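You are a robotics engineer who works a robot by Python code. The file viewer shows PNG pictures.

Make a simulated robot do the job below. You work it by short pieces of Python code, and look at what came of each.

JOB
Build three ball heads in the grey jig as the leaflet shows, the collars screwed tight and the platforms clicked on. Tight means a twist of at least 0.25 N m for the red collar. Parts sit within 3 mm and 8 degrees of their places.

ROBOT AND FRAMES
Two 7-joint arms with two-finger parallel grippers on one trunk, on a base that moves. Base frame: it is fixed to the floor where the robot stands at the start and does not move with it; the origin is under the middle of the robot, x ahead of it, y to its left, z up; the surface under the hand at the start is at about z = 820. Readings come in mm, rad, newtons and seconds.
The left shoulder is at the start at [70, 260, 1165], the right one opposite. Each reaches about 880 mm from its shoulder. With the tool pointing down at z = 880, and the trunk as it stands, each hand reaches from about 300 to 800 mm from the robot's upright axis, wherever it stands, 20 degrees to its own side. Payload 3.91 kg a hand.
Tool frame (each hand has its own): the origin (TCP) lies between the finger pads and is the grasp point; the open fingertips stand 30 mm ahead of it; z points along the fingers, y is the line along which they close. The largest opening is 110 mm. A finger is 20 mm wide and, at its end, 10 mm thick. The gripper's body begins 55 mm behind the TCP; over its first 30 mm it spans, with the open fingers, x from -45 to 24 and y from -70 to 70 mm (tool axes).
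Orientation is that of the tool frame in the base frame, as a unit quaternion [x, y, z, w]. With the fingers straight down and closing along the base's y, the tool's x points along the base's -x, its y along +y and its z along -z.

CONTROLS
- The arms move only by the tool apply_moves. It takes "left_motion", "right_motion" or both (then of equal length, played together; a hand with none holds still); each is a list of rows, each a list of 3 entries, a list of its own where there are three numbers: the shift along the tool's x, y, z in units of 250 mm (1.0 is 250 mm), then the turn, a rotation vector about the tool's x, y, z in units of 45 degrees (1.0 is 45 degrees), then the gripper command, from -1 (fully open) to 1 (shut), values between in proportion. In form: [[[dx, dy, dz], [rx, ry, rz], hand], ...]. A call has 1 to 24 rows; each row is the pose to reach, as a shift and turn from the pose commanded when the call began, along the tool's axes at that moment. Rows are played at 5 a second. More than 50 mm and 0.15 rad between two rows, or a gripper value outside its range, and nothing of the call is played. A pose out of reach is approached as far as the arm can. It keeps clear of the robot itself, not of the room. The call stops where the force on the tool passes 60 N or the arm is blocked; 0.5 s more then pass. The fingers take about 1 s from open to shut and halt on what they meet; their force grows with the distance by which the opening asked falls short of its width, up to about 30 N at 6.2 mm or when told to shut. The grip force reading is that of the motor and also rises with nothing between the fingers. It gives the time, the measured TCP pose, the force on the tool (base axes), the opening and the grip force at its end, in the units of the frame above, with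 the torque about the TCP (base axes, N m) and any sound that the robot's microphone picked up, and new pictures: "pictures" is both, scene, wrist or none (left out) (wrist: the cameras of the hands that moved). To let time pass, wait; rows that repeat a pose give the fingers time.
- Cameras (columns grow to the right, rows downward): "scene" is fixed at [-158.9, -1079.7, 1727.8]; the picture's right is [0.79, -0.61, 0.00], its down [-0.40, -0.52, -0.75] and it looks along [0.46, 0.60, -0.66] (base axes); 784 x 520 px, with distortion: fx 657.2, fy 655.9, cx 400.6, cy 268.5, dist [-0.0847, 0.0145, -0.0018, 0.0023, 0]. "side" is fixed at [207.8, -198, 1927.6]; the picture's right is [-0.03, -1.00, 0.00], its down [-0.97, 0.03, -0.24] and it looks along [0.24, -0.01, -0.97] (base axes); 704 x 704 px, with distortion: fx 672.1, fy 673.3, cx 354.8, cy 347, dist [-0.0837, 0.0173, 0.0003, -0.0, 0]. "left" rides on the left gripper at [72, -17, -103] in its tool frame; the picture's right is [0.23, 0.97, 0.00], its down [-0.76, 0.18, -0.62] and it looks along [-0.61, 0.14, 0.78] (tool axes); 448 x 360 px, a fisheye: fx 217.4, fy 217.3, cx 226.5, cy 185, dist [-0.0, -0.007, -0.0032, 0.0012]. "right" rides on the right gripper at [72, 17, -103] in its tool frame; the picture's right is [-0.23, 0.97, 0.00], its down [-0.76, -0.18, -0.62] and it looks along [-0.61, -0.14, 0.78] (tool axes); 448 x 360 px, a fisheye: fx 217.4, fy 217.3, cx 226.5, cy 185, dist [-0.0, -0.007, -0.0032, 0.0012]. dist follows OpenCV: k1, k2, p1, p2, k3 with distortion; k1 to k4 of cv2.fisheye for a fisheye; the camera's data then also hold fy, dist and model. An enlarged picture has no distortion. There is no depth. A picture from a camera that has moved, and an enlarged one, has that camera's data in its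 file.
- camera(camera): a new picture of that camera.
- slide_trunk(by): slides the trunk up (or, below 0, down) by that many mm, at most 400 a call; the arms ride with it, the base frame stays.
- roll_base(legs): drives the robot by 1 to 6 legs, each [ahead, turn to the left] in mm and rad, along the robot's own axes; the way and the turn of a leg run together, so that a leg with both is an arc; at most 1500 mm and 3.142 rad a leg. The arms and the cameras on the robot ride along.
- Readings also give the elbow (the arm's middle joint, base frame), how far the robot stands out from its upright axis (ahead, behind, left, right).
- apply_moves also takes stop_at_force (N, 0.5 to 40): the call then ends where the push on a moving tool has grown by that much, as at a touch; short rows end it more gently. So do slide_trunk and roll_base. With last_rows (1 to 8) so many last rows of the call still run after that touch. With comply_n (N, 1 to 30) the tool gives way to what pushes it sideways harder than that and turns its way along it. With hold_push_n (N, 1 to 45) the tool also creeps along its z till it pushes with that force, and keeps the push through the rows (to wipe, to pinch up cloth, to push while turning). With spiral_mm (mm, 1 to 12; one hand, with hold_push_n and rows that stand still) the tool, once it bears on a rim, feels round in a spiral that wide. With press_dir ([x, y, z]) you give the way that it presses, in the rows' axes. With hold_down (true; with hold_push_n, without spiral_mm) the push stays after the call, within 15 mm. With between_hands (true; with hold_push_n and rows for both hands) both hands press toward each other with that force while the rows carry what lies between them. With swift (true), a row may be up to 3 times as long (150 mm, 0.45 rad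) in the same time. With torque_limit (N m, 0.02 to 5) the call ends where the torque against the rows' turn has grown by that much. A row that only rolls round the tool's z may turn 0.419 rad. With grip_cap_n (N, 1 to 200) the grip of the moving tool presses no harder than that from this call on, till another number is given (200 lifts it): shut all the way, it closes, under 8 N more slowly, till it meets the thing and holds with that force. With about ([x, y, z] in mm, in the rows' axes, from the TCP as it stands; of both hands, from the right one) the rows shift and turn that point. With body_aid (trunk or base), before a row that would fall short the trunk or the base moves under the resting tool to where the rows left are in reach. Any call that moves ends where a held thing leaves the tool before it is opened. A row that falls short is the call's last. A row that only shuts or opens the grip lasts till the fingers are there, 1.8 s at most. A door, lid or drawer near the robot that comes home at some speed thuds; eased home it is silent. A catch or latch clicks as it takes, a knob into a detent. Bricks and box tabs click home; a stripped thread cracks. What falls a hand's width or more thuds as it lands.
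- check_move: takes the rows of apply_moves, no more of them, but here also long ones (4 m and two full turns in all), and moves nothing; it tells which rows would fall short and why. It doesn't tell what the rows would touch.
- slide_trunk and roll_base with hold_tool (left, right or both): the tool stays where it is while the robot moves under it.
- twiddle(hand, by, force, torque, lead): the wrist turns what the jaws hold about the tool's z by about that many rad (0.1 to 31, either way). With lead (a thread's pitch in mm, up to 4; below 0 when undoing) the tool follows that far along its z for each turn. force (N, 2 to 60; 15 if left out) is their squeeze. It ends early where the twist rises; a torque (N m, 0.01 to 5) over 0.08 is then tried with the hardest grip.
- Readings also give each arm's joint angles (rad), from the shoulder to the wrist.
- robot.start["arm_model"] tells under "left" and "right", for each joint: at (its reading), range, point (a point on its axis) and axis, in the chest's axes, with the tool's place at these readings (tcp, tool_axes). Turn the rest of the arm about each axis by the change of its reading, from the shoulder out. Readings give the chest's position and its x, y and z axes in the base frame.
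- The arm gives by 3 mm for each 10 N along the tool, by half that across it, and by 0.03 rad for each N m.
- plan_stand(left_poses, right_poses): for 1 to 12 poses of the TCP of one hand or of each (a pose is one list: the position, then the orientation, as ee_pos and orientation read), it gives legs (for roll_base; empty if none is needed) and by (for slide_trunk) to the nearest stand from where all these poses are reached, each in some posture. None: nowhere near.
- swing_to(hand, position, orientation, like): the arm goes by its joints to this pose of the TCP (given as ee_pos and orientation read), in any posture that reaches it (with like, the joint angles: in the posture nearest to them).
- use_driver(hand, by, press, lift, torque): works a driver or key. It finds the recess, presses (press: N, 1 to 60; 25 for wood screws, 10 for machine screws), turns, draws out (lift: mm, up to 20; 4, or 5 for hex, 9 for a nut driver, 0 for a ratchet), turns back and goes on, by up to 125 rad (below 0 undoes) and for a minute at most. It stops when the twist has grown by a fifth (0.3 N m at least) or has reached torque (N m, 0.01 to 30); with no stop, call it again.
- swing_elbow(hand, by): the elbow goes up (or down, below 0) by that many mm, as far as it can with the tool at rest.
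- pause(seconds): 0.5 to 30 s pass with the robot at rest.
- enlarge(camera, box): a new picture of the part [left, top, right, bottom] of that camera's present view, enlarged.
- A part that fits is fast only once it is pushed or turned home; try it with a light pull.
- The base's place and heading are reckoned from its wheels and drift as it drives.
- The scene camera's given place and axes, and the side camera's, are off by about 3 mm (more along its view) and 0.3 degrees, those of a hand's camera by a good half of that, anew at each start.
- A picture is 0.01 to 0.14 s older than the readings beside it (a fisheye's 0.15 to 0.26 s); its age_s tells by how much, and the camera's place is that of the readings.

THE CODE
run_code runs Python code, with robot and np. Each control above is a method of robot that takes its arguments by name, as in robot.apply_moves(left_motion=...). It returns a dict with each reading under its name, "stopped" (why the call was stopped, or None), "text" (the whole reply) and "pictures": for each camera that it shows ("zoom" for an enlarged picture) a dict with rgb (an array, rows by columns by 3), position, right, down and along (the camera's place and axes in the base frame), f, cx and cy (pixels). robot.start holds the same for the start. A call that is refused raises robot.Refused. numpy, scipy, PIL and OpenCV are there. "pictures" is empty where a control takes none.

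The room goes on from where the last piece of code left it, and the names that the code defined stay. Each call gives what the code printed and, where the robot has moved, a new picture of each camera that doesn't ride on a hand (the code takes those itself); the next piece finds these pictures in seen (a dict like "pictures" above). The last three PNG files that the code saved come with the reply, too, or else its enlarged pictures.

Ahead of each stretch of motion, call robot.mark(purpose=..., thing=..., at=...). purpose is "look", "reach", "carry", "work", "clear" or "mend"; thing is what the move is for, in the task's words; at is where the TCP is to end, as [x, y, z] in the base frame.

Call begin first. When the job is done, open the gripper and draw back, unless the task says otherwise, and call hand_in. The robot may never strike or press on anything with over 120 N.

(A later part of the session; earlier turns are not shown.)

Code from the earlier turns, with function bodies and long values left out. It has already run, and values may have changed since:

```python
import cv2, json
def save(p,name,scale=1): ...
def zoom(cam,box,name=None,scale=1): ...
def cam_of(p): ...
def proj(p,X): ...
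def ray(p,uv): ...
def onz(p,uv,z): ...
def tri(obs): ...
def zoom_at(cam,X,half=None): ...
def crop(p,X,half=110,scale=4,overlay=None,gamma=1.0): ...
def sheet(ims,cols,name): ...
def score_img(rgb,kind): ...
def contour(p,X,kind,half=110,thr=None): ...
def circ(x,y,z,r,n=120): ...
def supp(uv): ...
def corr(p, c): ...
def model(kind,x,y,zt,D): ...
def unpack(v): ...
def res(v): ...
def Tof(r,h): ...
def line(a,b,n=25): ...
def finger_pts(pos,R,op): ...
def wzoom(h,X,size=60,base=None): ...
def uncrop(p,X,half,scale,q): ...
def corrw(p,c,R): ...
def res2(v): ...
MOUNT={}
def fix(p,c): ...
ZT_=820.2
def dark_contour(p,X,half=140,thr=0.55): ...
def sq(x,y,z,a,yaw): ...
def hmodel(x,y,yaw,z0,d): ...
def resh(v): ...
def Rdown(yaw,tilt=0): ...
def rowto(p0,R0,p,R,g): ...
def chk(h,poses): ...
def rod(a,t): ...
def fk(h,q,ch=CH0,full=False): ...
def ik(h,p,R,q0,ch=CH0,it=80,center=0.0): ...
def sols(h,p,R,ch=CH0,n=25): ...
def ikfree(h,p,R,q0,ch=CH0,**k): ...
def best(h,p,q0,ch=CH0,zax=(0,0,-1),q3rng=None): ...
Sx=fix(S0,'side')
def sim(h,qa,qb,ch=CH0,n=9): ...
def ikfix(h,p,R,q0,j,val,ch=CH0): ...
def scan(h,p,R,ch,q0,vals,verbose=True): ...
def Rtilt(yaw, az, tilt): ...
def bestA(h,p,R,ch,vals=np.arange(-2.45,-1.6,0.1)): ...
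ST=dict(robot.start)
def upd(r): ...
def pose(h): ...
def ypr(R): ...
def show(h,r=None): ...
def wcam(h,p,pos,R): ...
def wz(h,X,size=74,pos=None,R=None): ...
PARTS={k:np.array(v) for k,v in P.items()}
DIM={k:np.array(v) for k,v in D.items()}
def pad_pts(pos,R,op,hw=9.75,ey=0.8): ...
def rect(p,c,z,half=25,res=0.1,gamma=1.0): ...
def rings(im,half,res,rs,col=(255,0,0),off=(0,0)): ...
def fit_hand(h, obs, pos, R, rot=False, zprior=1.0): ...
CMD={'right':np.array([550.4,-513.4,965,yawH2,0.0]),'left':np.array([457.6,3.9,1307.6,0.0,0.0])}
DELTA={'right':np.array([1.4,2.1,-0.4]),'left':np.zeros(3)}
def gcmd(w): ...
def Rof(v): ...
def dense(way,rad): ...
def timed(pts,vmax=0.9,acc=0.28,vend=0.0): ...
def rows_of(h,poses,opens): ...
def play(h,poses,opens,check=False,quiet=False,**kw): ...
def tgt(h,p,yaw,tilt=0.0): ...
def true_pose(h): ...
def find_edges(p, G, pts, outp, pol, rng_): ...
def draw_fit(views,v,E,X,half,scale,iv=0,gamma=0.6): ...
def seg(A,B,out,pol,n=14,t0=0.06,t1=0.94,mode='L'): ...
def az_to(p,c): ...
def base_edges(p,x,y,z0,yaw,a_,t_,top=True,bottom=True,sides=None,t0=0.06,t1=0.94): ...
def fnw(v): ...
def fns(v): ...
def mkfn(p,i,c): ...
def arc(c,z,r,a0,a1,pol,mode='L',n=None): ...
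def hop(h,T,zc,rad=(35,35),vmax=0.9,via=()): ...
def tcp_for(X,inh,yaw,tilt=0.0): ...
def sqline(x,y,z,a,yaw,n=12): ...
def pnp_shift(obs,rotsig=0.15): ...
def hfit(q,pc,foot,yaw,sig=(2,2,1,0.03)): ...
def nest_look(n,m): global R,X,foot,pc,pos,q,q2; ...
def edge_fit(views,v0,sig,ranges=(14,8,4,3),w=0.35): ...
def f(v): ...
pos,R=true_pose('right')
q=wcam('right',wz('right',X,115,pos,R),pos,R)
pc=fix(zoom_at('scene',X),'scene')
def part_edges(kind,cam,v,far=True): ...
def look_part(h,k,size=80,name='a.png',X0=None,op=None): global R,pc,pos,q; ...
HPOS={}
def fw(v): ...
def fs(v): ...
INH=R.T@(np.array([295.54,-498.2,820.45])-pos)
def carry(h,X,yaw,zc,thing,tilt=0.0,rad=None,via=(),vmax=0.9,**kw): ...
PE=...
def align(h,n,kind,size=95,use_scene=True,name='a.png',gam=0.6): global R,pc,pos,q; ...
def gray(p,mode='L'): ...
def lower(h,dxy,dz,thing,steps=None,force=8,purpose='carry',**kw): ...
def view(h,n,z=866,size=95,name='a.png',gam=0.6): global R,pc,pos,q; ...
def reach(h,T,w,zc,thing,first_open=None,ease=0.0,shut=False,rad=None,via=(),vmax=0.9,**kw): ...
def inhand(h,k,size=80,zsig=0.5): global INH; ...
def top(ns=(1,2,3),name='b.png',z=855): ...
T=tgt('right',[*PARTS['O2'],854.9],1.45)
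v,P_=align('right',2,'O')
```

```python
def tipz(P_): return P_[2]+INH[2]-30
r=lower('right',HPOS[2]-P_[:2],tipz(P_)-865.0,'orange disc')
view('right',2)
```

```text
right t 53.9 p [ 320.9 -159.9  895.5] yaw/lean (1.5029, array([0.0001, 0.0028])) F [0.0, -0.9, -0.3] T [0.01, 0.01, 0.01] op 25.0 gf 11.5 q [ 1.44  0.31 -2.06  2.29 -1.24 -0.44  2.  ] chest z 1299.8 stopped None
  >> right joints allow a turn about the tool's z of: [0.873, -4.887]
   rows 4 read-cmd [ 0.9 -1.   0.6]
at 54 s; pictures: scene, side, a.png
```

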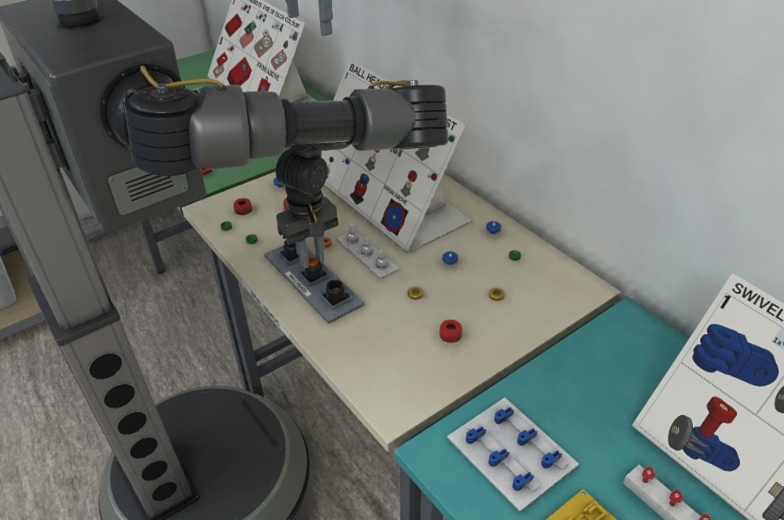

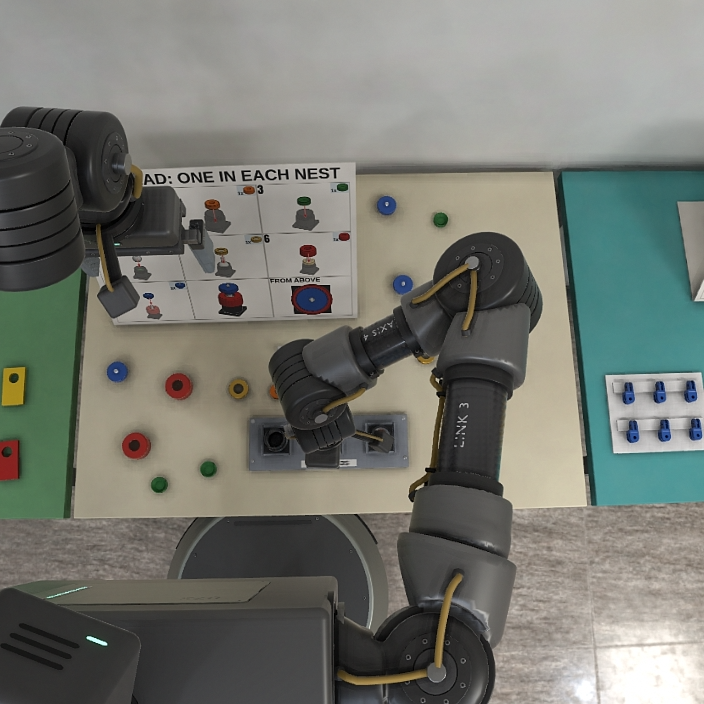

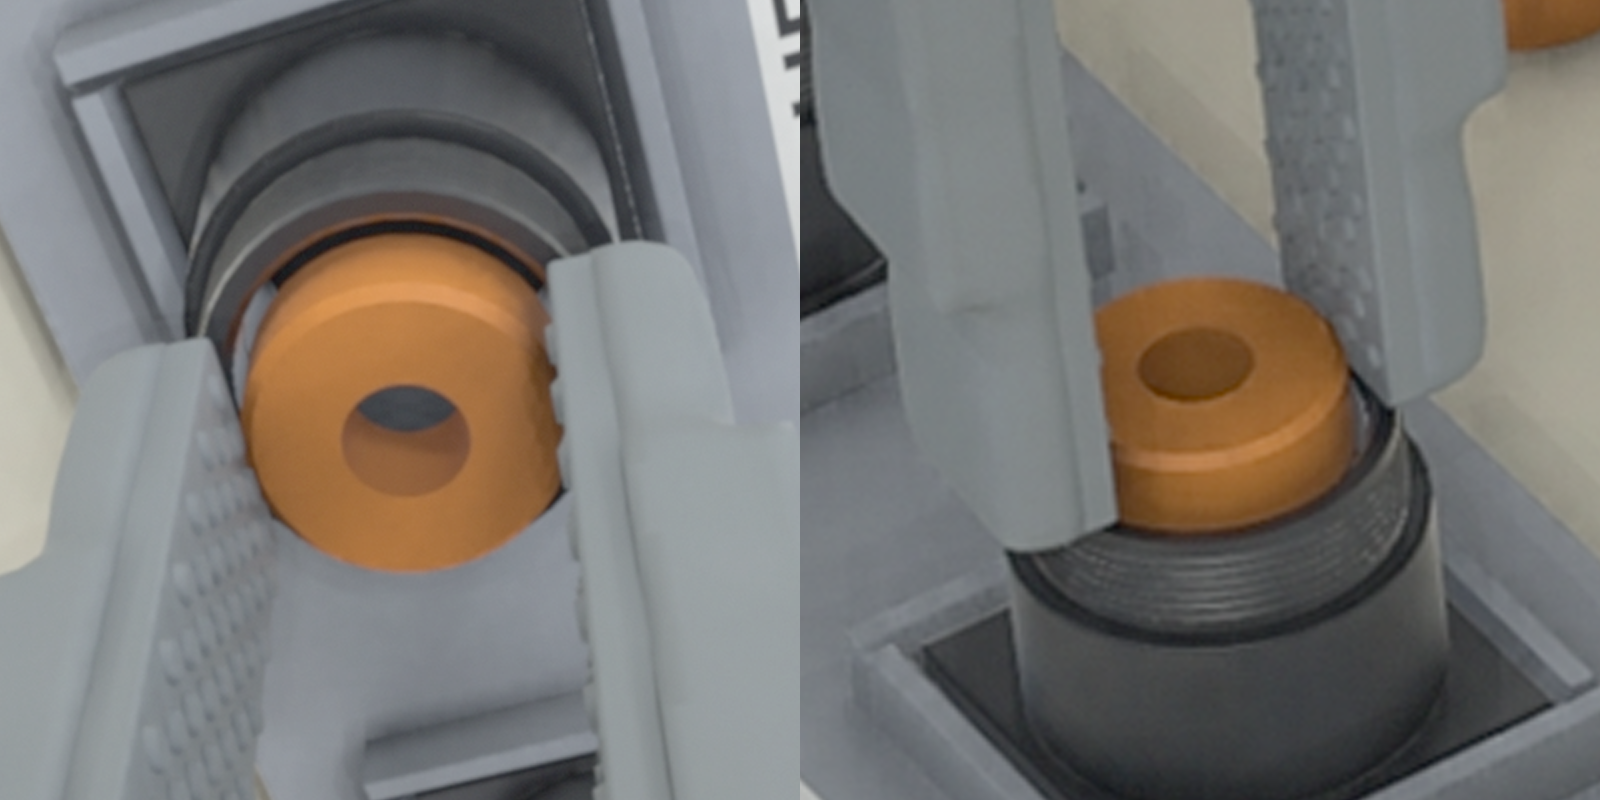

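```python
print(onz(Sx,(277.5,374),823),onz(Sx,(277.5,345),823),onz(Sx,(250,418),828))
DELTA['right']=np.array([1.7,0.6,0.6])
T=tgt('right',[*PARTS['O1'],854.8],2.15)
r=reach('right',T,38,915,'orange disc',first_open=34,shut=True,rad=((12,30),(45,30)))
inhand('right','O1',zsig=0.8); top((2,3))
```

```text
[433.42756631 -75.79743817 823.        ] [483.50236217 -75.84675955 823.        ] [359.77482991 -30.76661103 828.        ]
right t 58.4 p [401.3 -75.8 853.9] yaw/lean (2.1534, array([ 0.0045, -0.0001])) F [-0.8, 0.4, -0.7] T [-0.01, -0.03, 0.0] op 24.9 gf 14.7 q [ 1.4   0.13 -2.04  1.82 -1.13 -0.29  1.08] chest z 1299.9 stopped None
  >> right joints allow a turn about the tool's z of: [1.92, -4.189]
   rows 13 read-cmd [-0.8  1.1 -0.3]
in hand [ 0.7  -0.   34.18] (74, 0.24, 1.0)
at 58 s; pictures: scene, side, a.png, b.png
```

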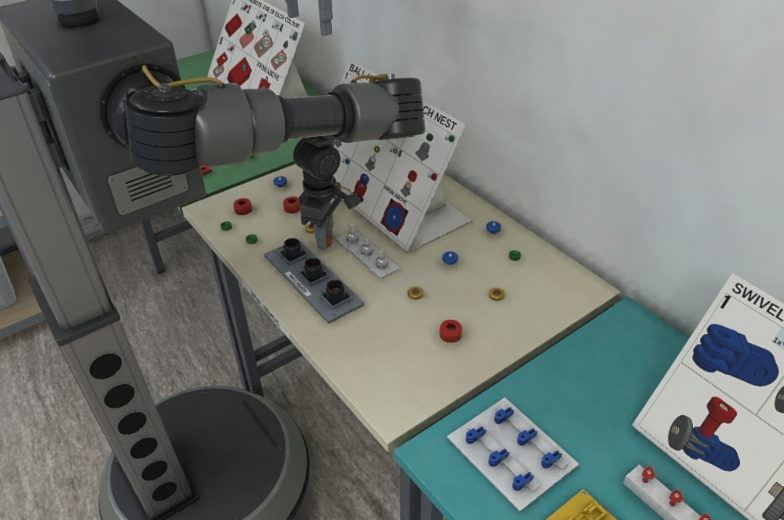

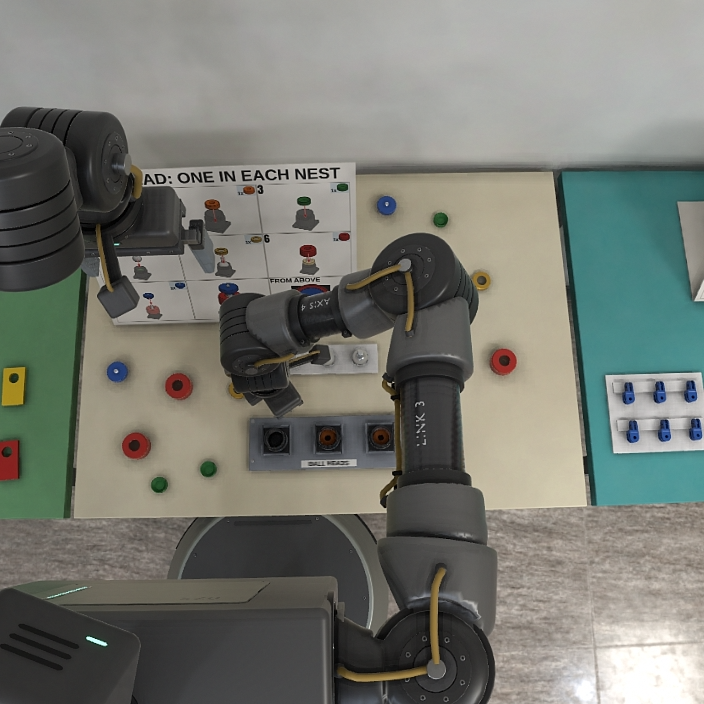

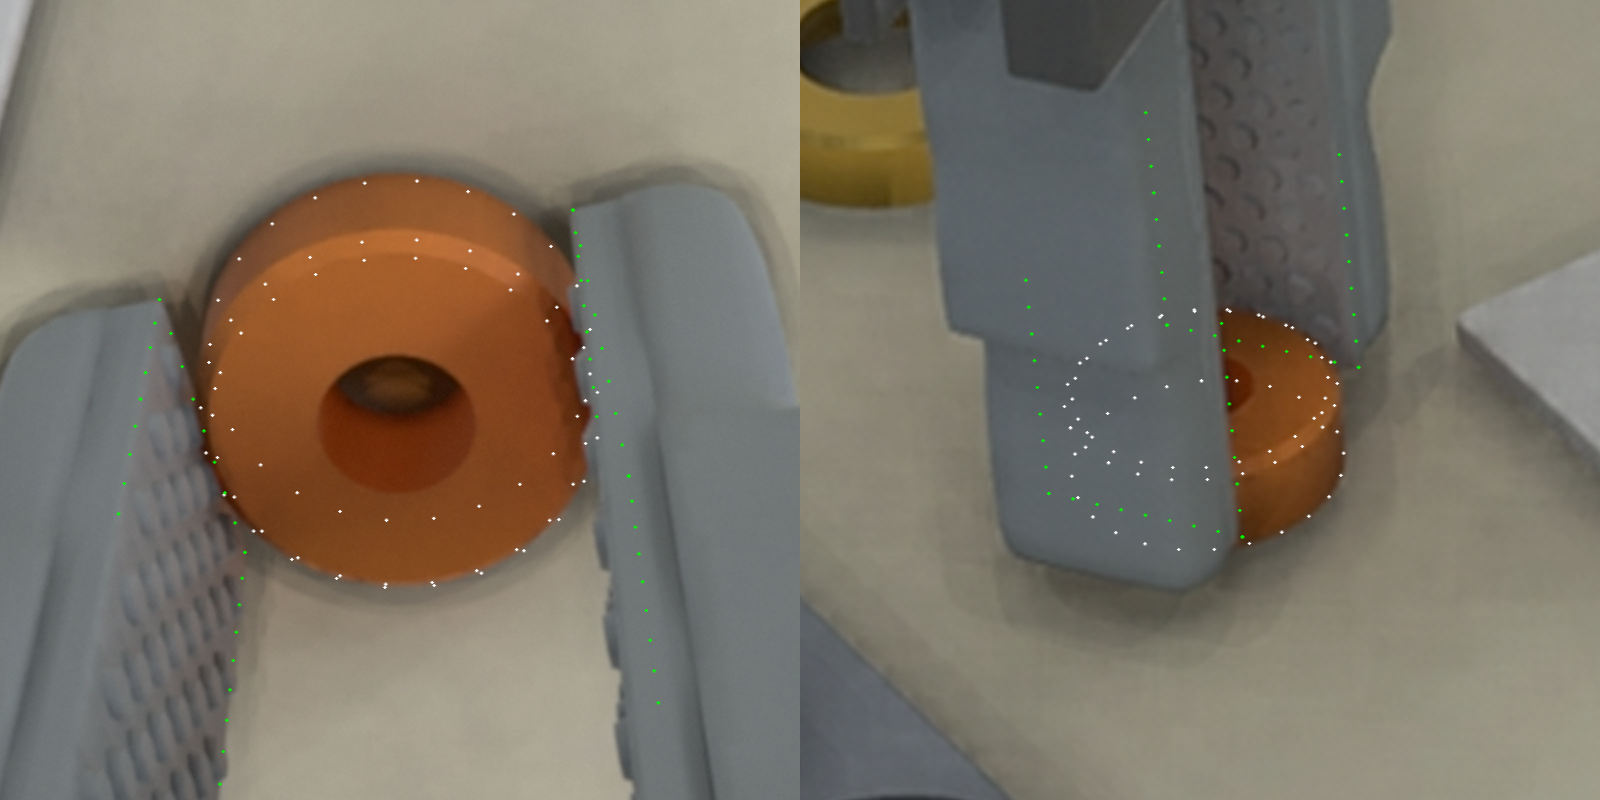

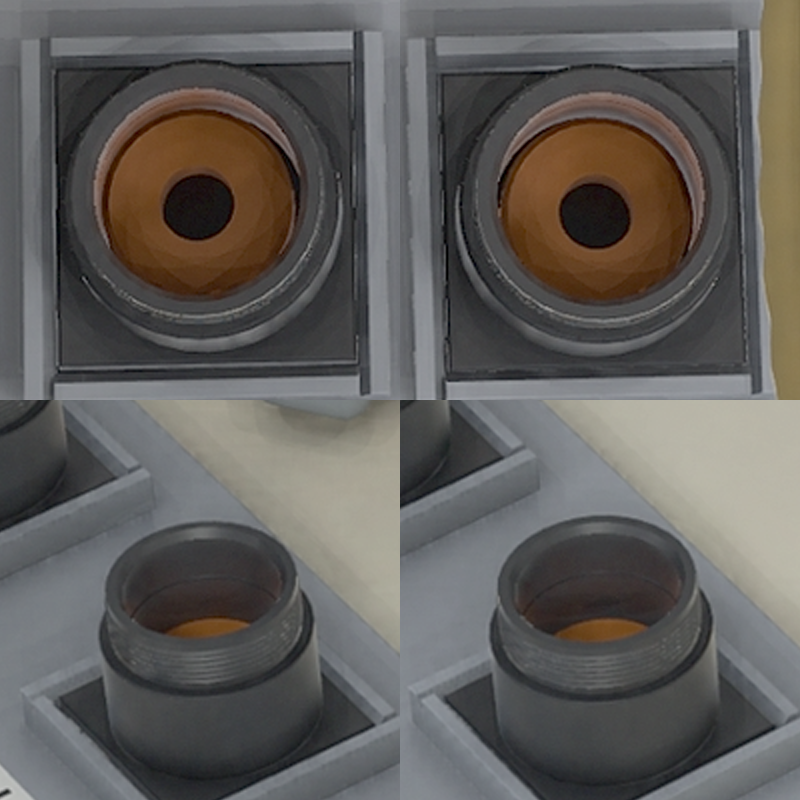

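```python
r=carry('right',[*HPOS[1],869.5],1.6,918,'orange disc',rad=((35,30),(35,12)))
v,P_=align('right',1,'O')
```

```text
right t 60.9 p [319.5 -74.4 902.7] yaw/lean (1.6019, array([-0.0013, -0.0043])) F [0.4, -0.6, 0.9] T [0.0, -0.02, 0.01] op 24.9 gf 14.4 q [ 1.48  0.05 -2.04  2.17 -1.23 -0.34  2.05] chest z 1301.6 stopped None
  >> right joints allow a turn about the tool's z of: [0.873, -5.061]
   rows 10 read-cmd [-0.5  0.2 -0.4]
hand off [-1.14 -0.21 -0.44] in-hand [-0.01 -0.09  0.09] (147, 0.37, 0.88) part [320.61 -74.95 869.14] need [1.15 0.3 ]
at 61 s; pictures: scene, side, a.png
```

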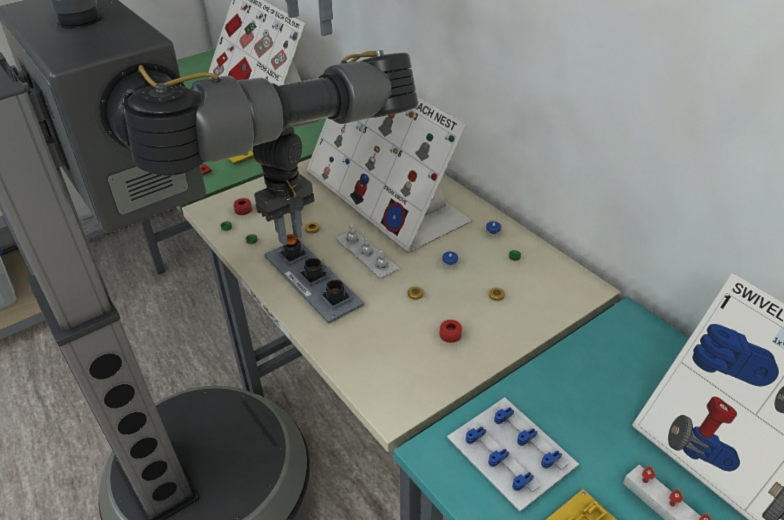

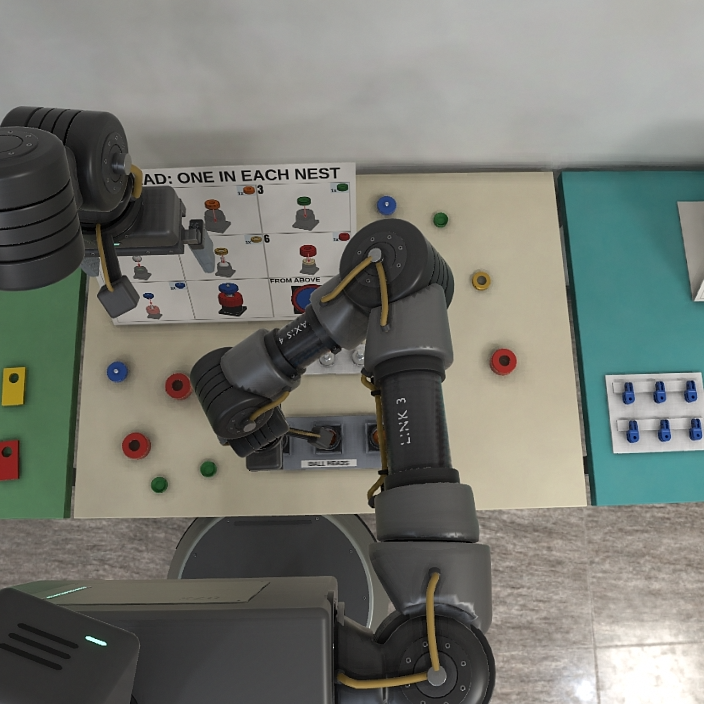

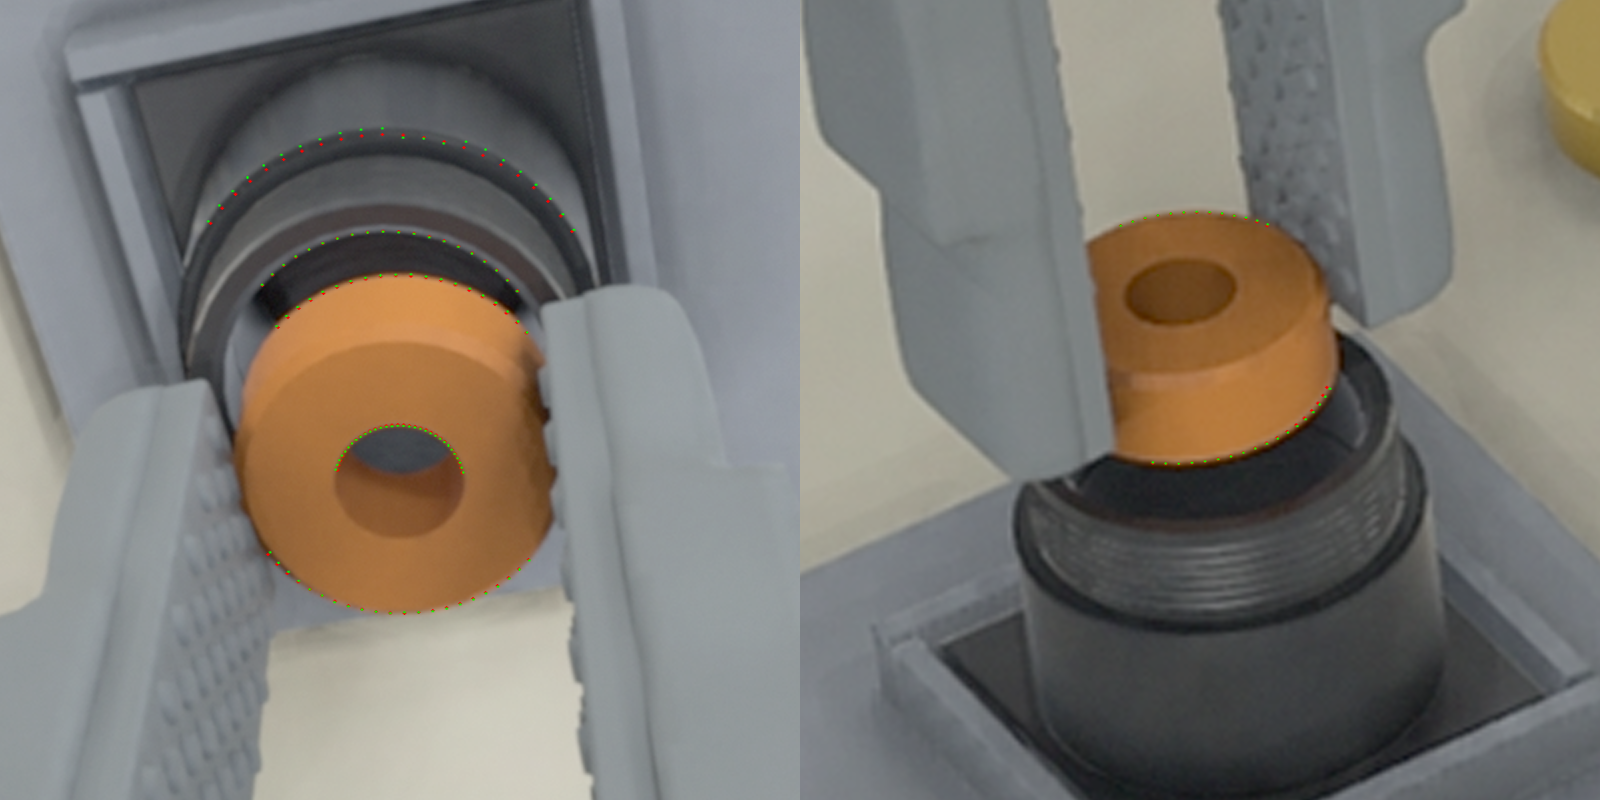

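```python
r=lower('right',np.array([0.95,0.1]),tipz(P_)-864.4,'orange disc')
view('right',1)
```

```text
right t 61.9 p [319.9 -74.9 893.7] yaw/lean (1.6019, array([-0.0013, -0.0043])) F [-1.2, 1.0, -0.4] T [-0.01, 0.0, 0.03] op 24.9 gf 14.6 q [ 1.46  0.05 -2.05  2.15 -1.22 -0.36  2.03] chest z 1301.7 stopped None
  >> right joints allow a turn about the tool's z of: [0.873, -5.061]
   rows 3 read-cmd [-1.1 -0.4 -0.5]
at 62 s; pictures: scene, side, a.png
```

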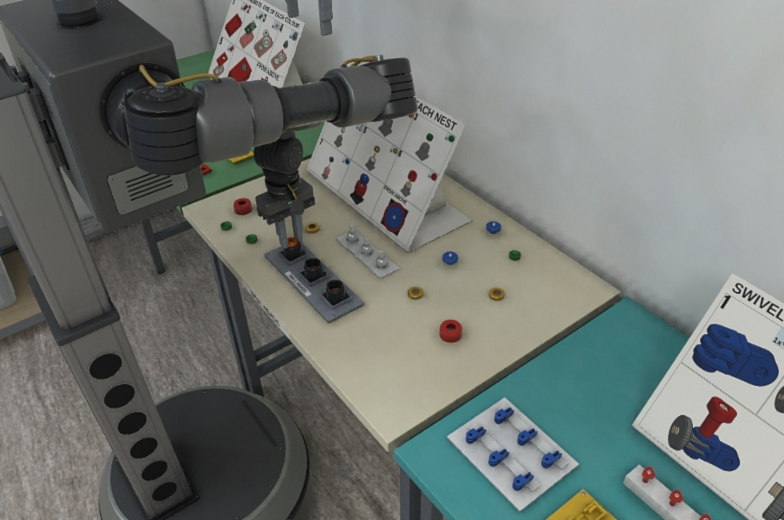

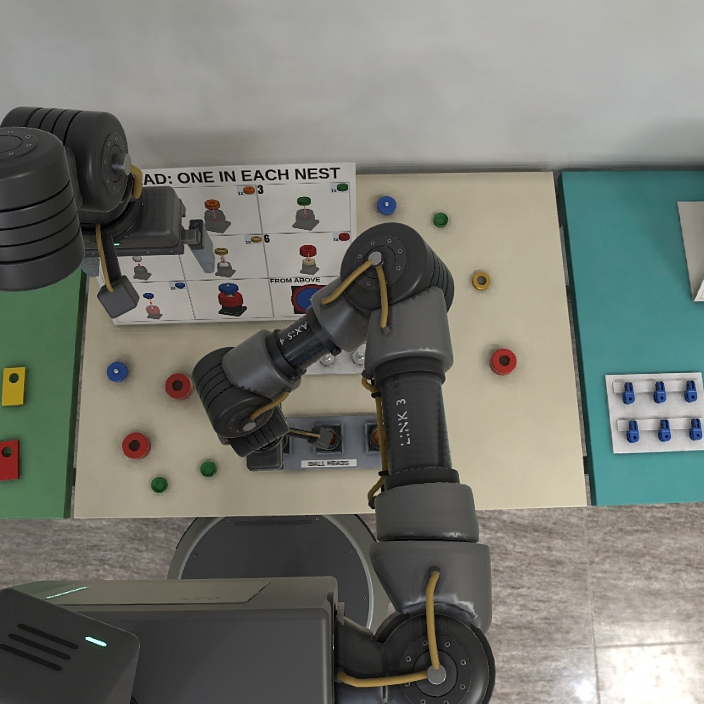

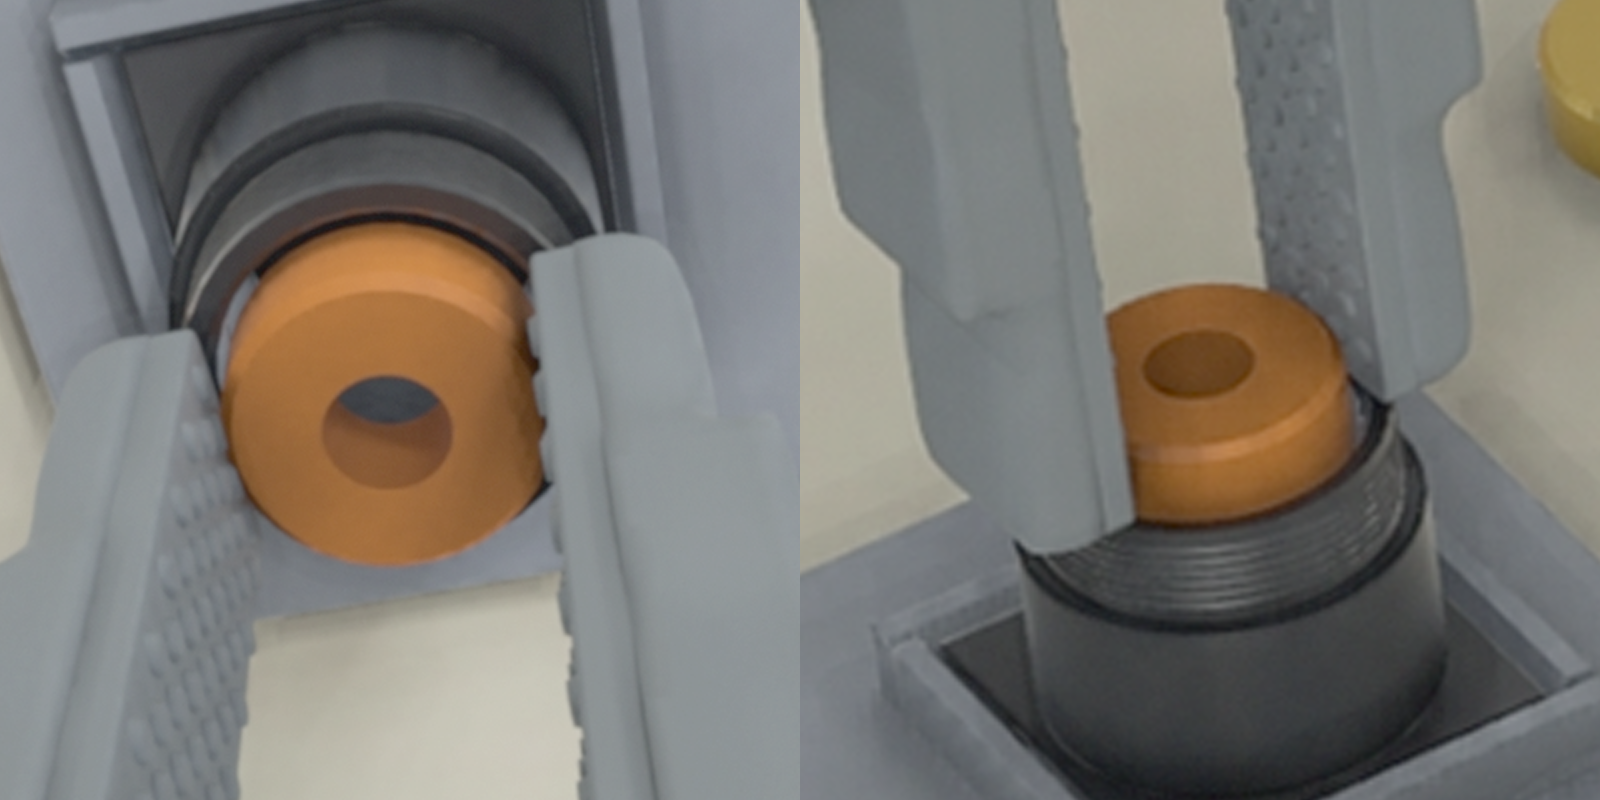

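```python
PE['G']=dict(w=lambda v,az:[arc(v,v[2]+0.3,12.35,az-50,az+50,-1,'G'),arc(v,v[2]+8.9,12.4,az+125,az+235,-1,'G')],
             s=lambda v,az:[arc(v,v[2]+0.3,12.35,az-20,az+70,-1,'G'),arc(v,v[2]+9.0,12.3,az+135,az+200,-1,'G')])
def resample(A,ps,n):
    ps=np.vstack([A,ps]); t=np.linspace(0,1,len(ps)); from scipy.interpolate import CubicSpline
    return CubicSpline(t,ps,bc_type='clamped')(np.linspace(0,1,n+1)[1:])
def play2(pl,ol,pr,orr,check=True,**kw):
    rl=rows_of('left',np.array(pl),ol); rr=rows_of('right',np.array(pr),orr)
    if check:
        t=robot.check_move(left_motion=rl,right_motion=rr)['text']
        if 'every row is in reach' not in t or check=='only': print(t); return None
    r=upd(robot.apply_moves(left_motion=rl,right_motion=rr,**kw))
    if r['stopped'] is None: CMD['left']=np.array(pl[-1]).copy(); CMD['right']=np.array(pr[-1]).copy()
    show('left',r); show('right'); print('read-cmd',(pose('left')[0]-CMD['left'][:3]).round(1),(pose('right')[0]-CMD['right'][:3]).round(1))
    return r
CH=np.array(ST['chest position'])
for nm,p in [('G2',[254.6,118.2,855]),('G2u',[254.6,118.2,920]),('N1',[322,-74,895]),('N1u',[322,-74,940]),('park',[340,300,1000]),('R2',[318,156,858]),('P1',[442,194,858])]:
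    o=scan('left',p,Rdown(1.57),CH,[1.6,0.2,-2.3,2,-0.9,0,-1.3],np.arange(-2.45,-1.5,0.1),False); b=max(o,key=lambda x:x[1]); print(nm,b[0].round(2),round(b[1],2))
yg,tg_=2.75,0.14; Rg=Rdown(yg,tg_)
TR=tgt('right',np.r_[PARTS['G3'],824.7]-Rg@np.array([-2.5,0,30]),yg,tg_); print(TR,bestA('right',TR[:3],Rg,CH))
A=CMD['right'].copy()
way=[A,np.r_[A[:2],920,A[3:]],[505,-300,920,2.2,0.08],np.r_[TR[:3]-52*Rg[:,2],yg,tg_],TR]
pr=[A]+list(timed(dense(way,[(18,60),100,(60,32)]),vmax=0.95)); orr=[34]*3+[40]*(len(pr)-3)
DELTA['left']=np.array([1.0,0.5,0.0])
TL=tgt('left',[*PARTS['G2'],868],1.5); AL=CMD['left'].copy()
pl=resample(AL,timed(dense([AL,[400,90,1230,0.4,0],np.r_[TL[:2],950,TL[3:]],TL],[150,(150,50)]),vmax=0.9),len(pr)-1); pl=[AL]+list(pl)
print(len(pr),np.array(pl).round(1))
play2(pl,[110]*4+[44]*(len(pl)-4),pr,orr,check='only')
```

```text
G2 [ 1.36  0.03 -2.25  2.28 -1.16 -0.6  -0.95] 0.23
G2u [ 1.73 -0.2  -2.45  2.45 -0.77 -0.52 -0.8 ] 0.07
N1 [ 1.42 -0.29 -1.95  1.74 -1.26 -0.2  -1.12] 0.11
N1u [ 1.49 -0.28 -1.85  1.81 -1.34 -0.14 -1.05] 0.12
park [ 2.    0.69 -2.45  2.48 -0.93 -0.22 -1.57] 0.04
R2 [ 1.39  0.28 -2.15  2.19 -1.13 -0.5  -1.3 ] 0.32
P1 [ 1.48  0.41 -2.15  1.85 -0.99 -0.23 -1.75] 0.42
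[ 701.00768248 -365.85295386  854.15533767    2.75          0.14      ] (array([ 1.3528626 ,  0.19522477, -2.45      ,  0.39858172, -0.77461221,  0.57201052, -0.55678206]), np.float64(0.1156299999999999))
17 [[ 457.6    3.9 1307.6    0.     0. ]
 [ 454.2    9.  1302.9    0.     0. ]
 [ 444.7   22.  1289.8    0.1    0. ]
 [ 429.5   40.8 1267.5    0.2    0. ]
 [ 410.7   60.2 1238.4    0.3    0. ]
 [ 392.    75.6 1207.9    0.5    0. ]
 [ 373.6   87.4 1176.2    0.6    0. ]
 [ 355.4   96.  1143.6    0.7    0. ]
 [ 337.3  101.7 1110.     0.9    0. ]
 [ 319.3  105.3 1075.7    1.     0. ]
 [ 301.4  108.7 1040.     1.1    0. ]
 [ 283.4  112.1 1001.2    1.3    0. ]
 [ 266.8  115.2  959.6    1.4    0. ]
 [ 255.9  117.3  921.1    1.5    0. ]
 [ 253.6  117.7  892.3    1.5    0. ]
 [ 253.6  117.7  874.6    1.5    0. ]
 [ 253.6  117.7  868.     1.5    0. ]]
every row is in reach
at 62 s; pictures: scene, side
```

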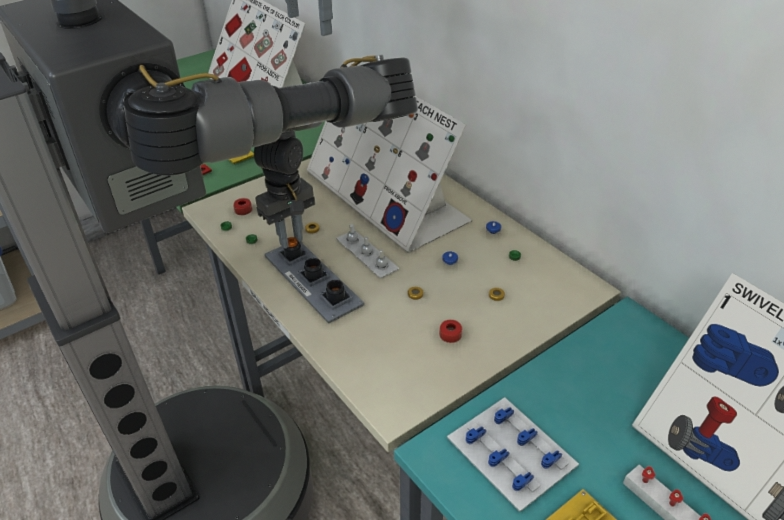

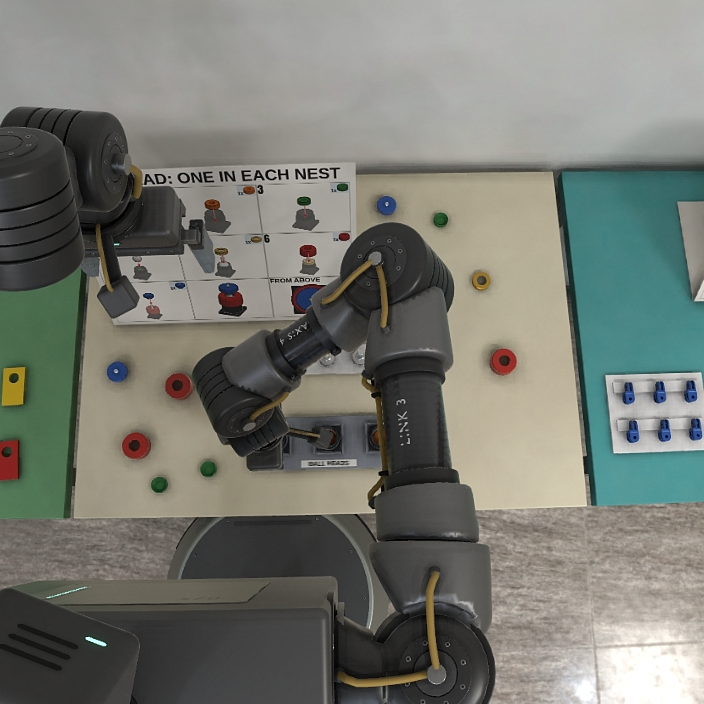

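```python
pl=resample(AL,timed(dense([AL,[410,95,1130,0.6,0],np.r_[TL[:2],915,TL[3:]],TL],[150,(130,35)]),vmax=0.9),len(pr)); pl=[AL]+list(pl)
pr2=[pr[0]]+list(resample(A,pr[1:],len(pr))); orr=[34]*3+[40]*(len(pr2)-3)
print(np.linalg.norm(np.diff(np.array(pl)[:,:3],axis=0),axis=1).max(),np.linalg.norm(np.diff(np.array(pr2)[:,:3],axis=0),axis=1).max())
robot.mark(purpose='reach',thing='green seats',at=(TR[:3]+DELTA['right']).round(1).tolist())
r=play2(pl,[110]+[44]*(len(pl)-1),pr2,orr,grip_cap_n=14)
look_part('right','G3',name='a.png'); look_part('left','G2',name='c.png'); top()
```

```text
40.00454986162993 44.04701174312561
left t 66.9 p [252.9 116.7 869.3] yaw/lean (1.4973, array([ 0.0028, -0.0001])) F [-0.3, -0.1, -0.1] T [0.03, 0.0, 0.0] op 43.9 gf 0.1 q [ 1.4   0.   -2.26  2.33 -1.15 -0.58 -0.96] chest z 1301.3 stopped None
  >> left joints allow a turn about the tool's z of: [1.92, -3.84] | right joints allow a turn about the tool's z of: [3.665, -2.618]
right t 66.9 p [ 701.1 -365.9  854.1] yaw/lean (2.7499, array([ 0.1281, -0.0519])) F [-0.7, -0.6, 0.3] T [0.0, -0.03, -0.02] op 39.3 gf 0.2 q [ 1.34  0.19 -2.39  0.36 -0.83  0.55 -0.63] chest z 1301.3 stopped None
read-cmd [-0.7 -1.   1.3] [ 0.1 -0.  -0.1]
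at 67 s; pictures: scene, side, a.png, c.png, b.png
```

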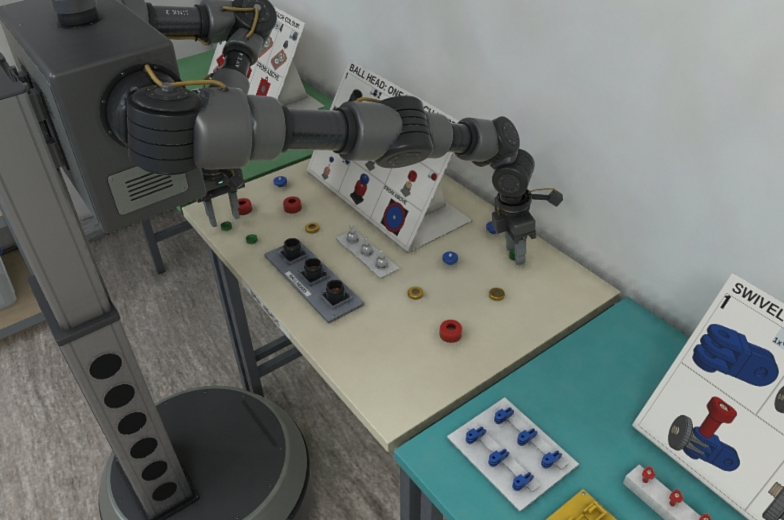

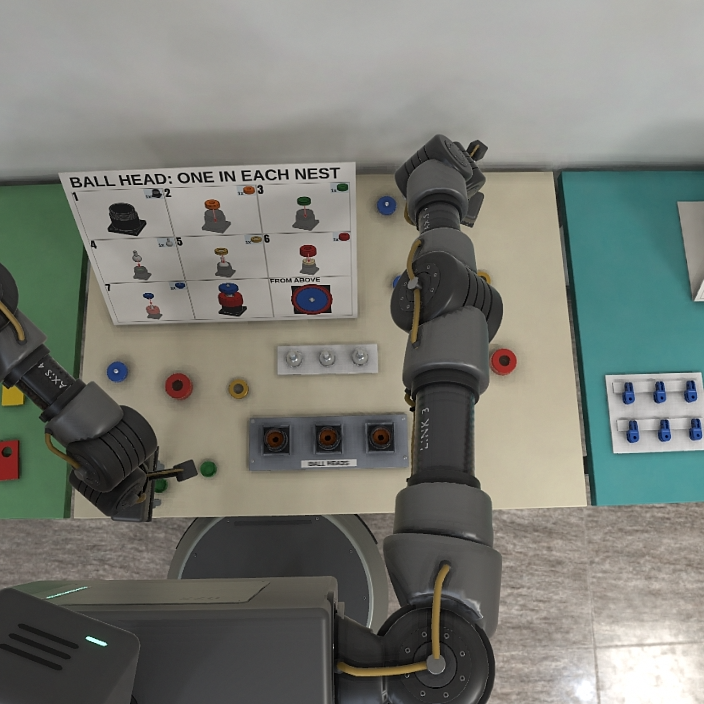

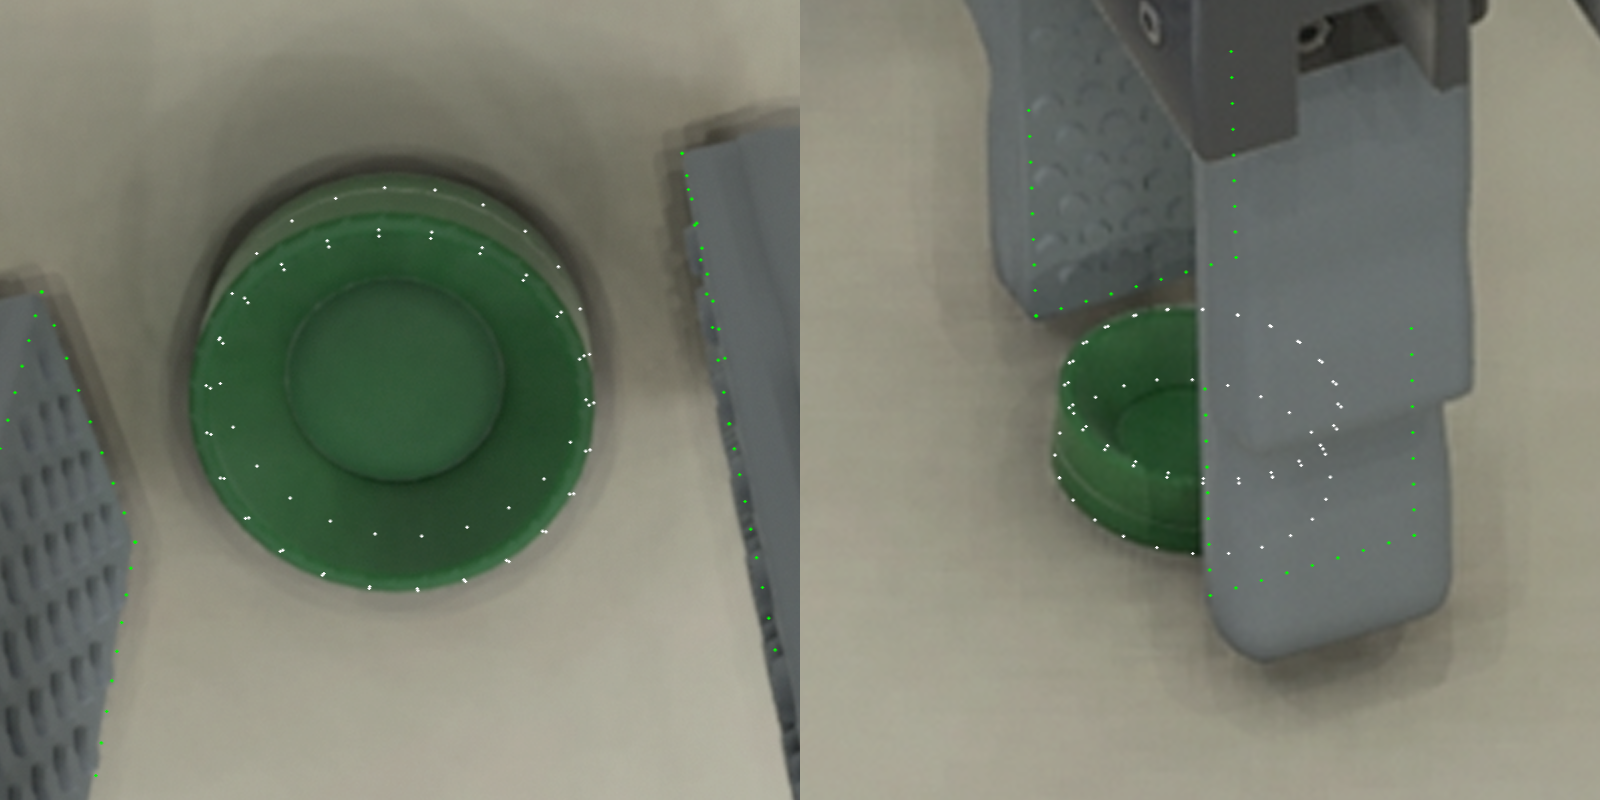

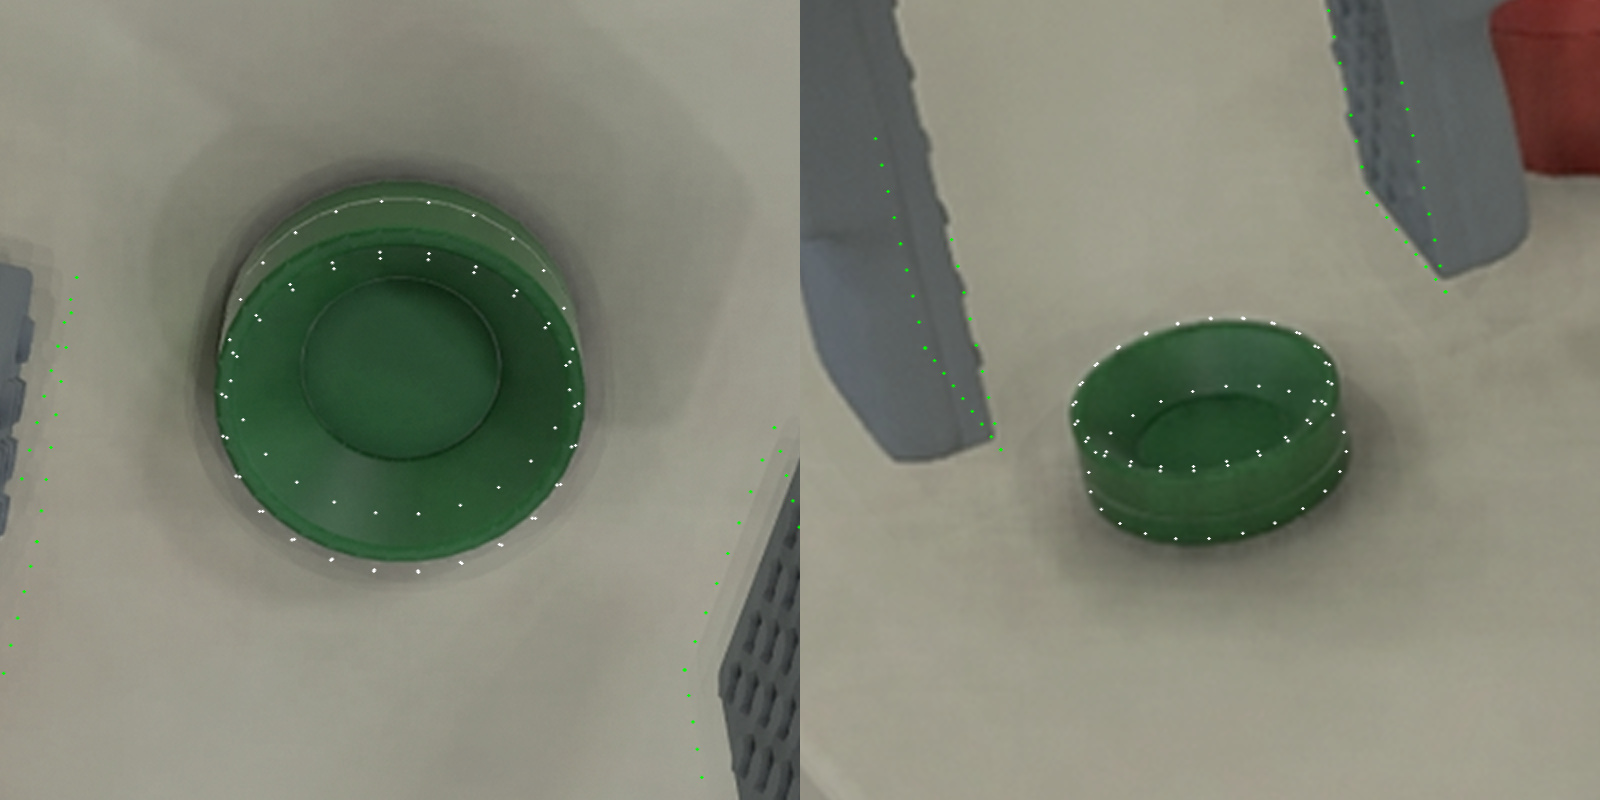

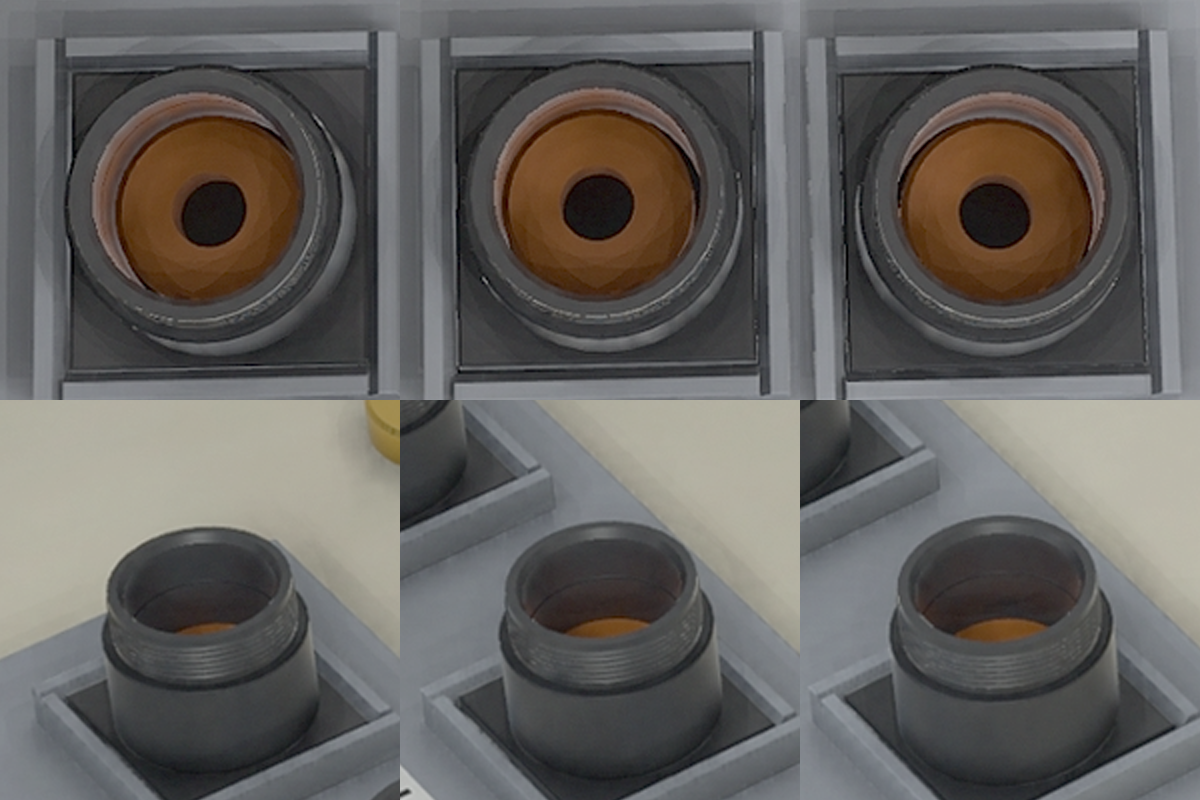

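```python
DIM['G']=np.array([12.85,9.2])
look_part('left','G2',size=100,name='c.png'); print({k:v for k,v in q.items() if k!='rgb'})
b=robot.camera(camera='left')['pictures']['left']; save(b,'b.png',2); print(R.T@(b['position']-pos), MOUNT['left'])
def fw(v):
    az=az_to(q,v); return [arc(v,v[2]+0.3,v[3],az-50,az+50,-1,'G'),arc(v,v[2]+v[5],v[4],az+80,az+280,-1,'G')]
v,E,st=edge_fit([(q,fw)],[*PARTS['G2'],ZT_-1.3,12.85,12.85,9.1],[2,2,0.5,0.3,0.3,0.3],ranges=(20,10,5,3)); print(v.round(2),st,PARTS['G2'])
```

```text
{'position': array([265.23513103,  43.1037554 , 970.8002183 ]), 'right': array([-0.98713061, -0.15984608,  0.00082101]), 'down': array([-0.12448309,  0.77163934,  0.62374811]), 'along': array([-0.10037305,  0.61565467, -0.78170314]), 'f': 898.2, 'cx': 235.7, 'cy': 409.1, 'age_s': 0.215}
[  74.23605183  -15.43749048 -103.8       ] {'position': array([  74.19445217,  -15.97101535, -102.8002183 ]), 'right': array([ 0.22927252,  0.97335077, -0.00082101]), 'down': array([-0.76090079,  0.17875487, -0.62374811]), 'along': array([-0.60701234,  0.1436713 ,  0.78170314])}
[254.64 117.7  818.78  12.62  12.74   8.97] (60, 0.25, 1.0) [254.55243121 118.2420944 ]
at 67 s; pictures: c.png, b.png
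```

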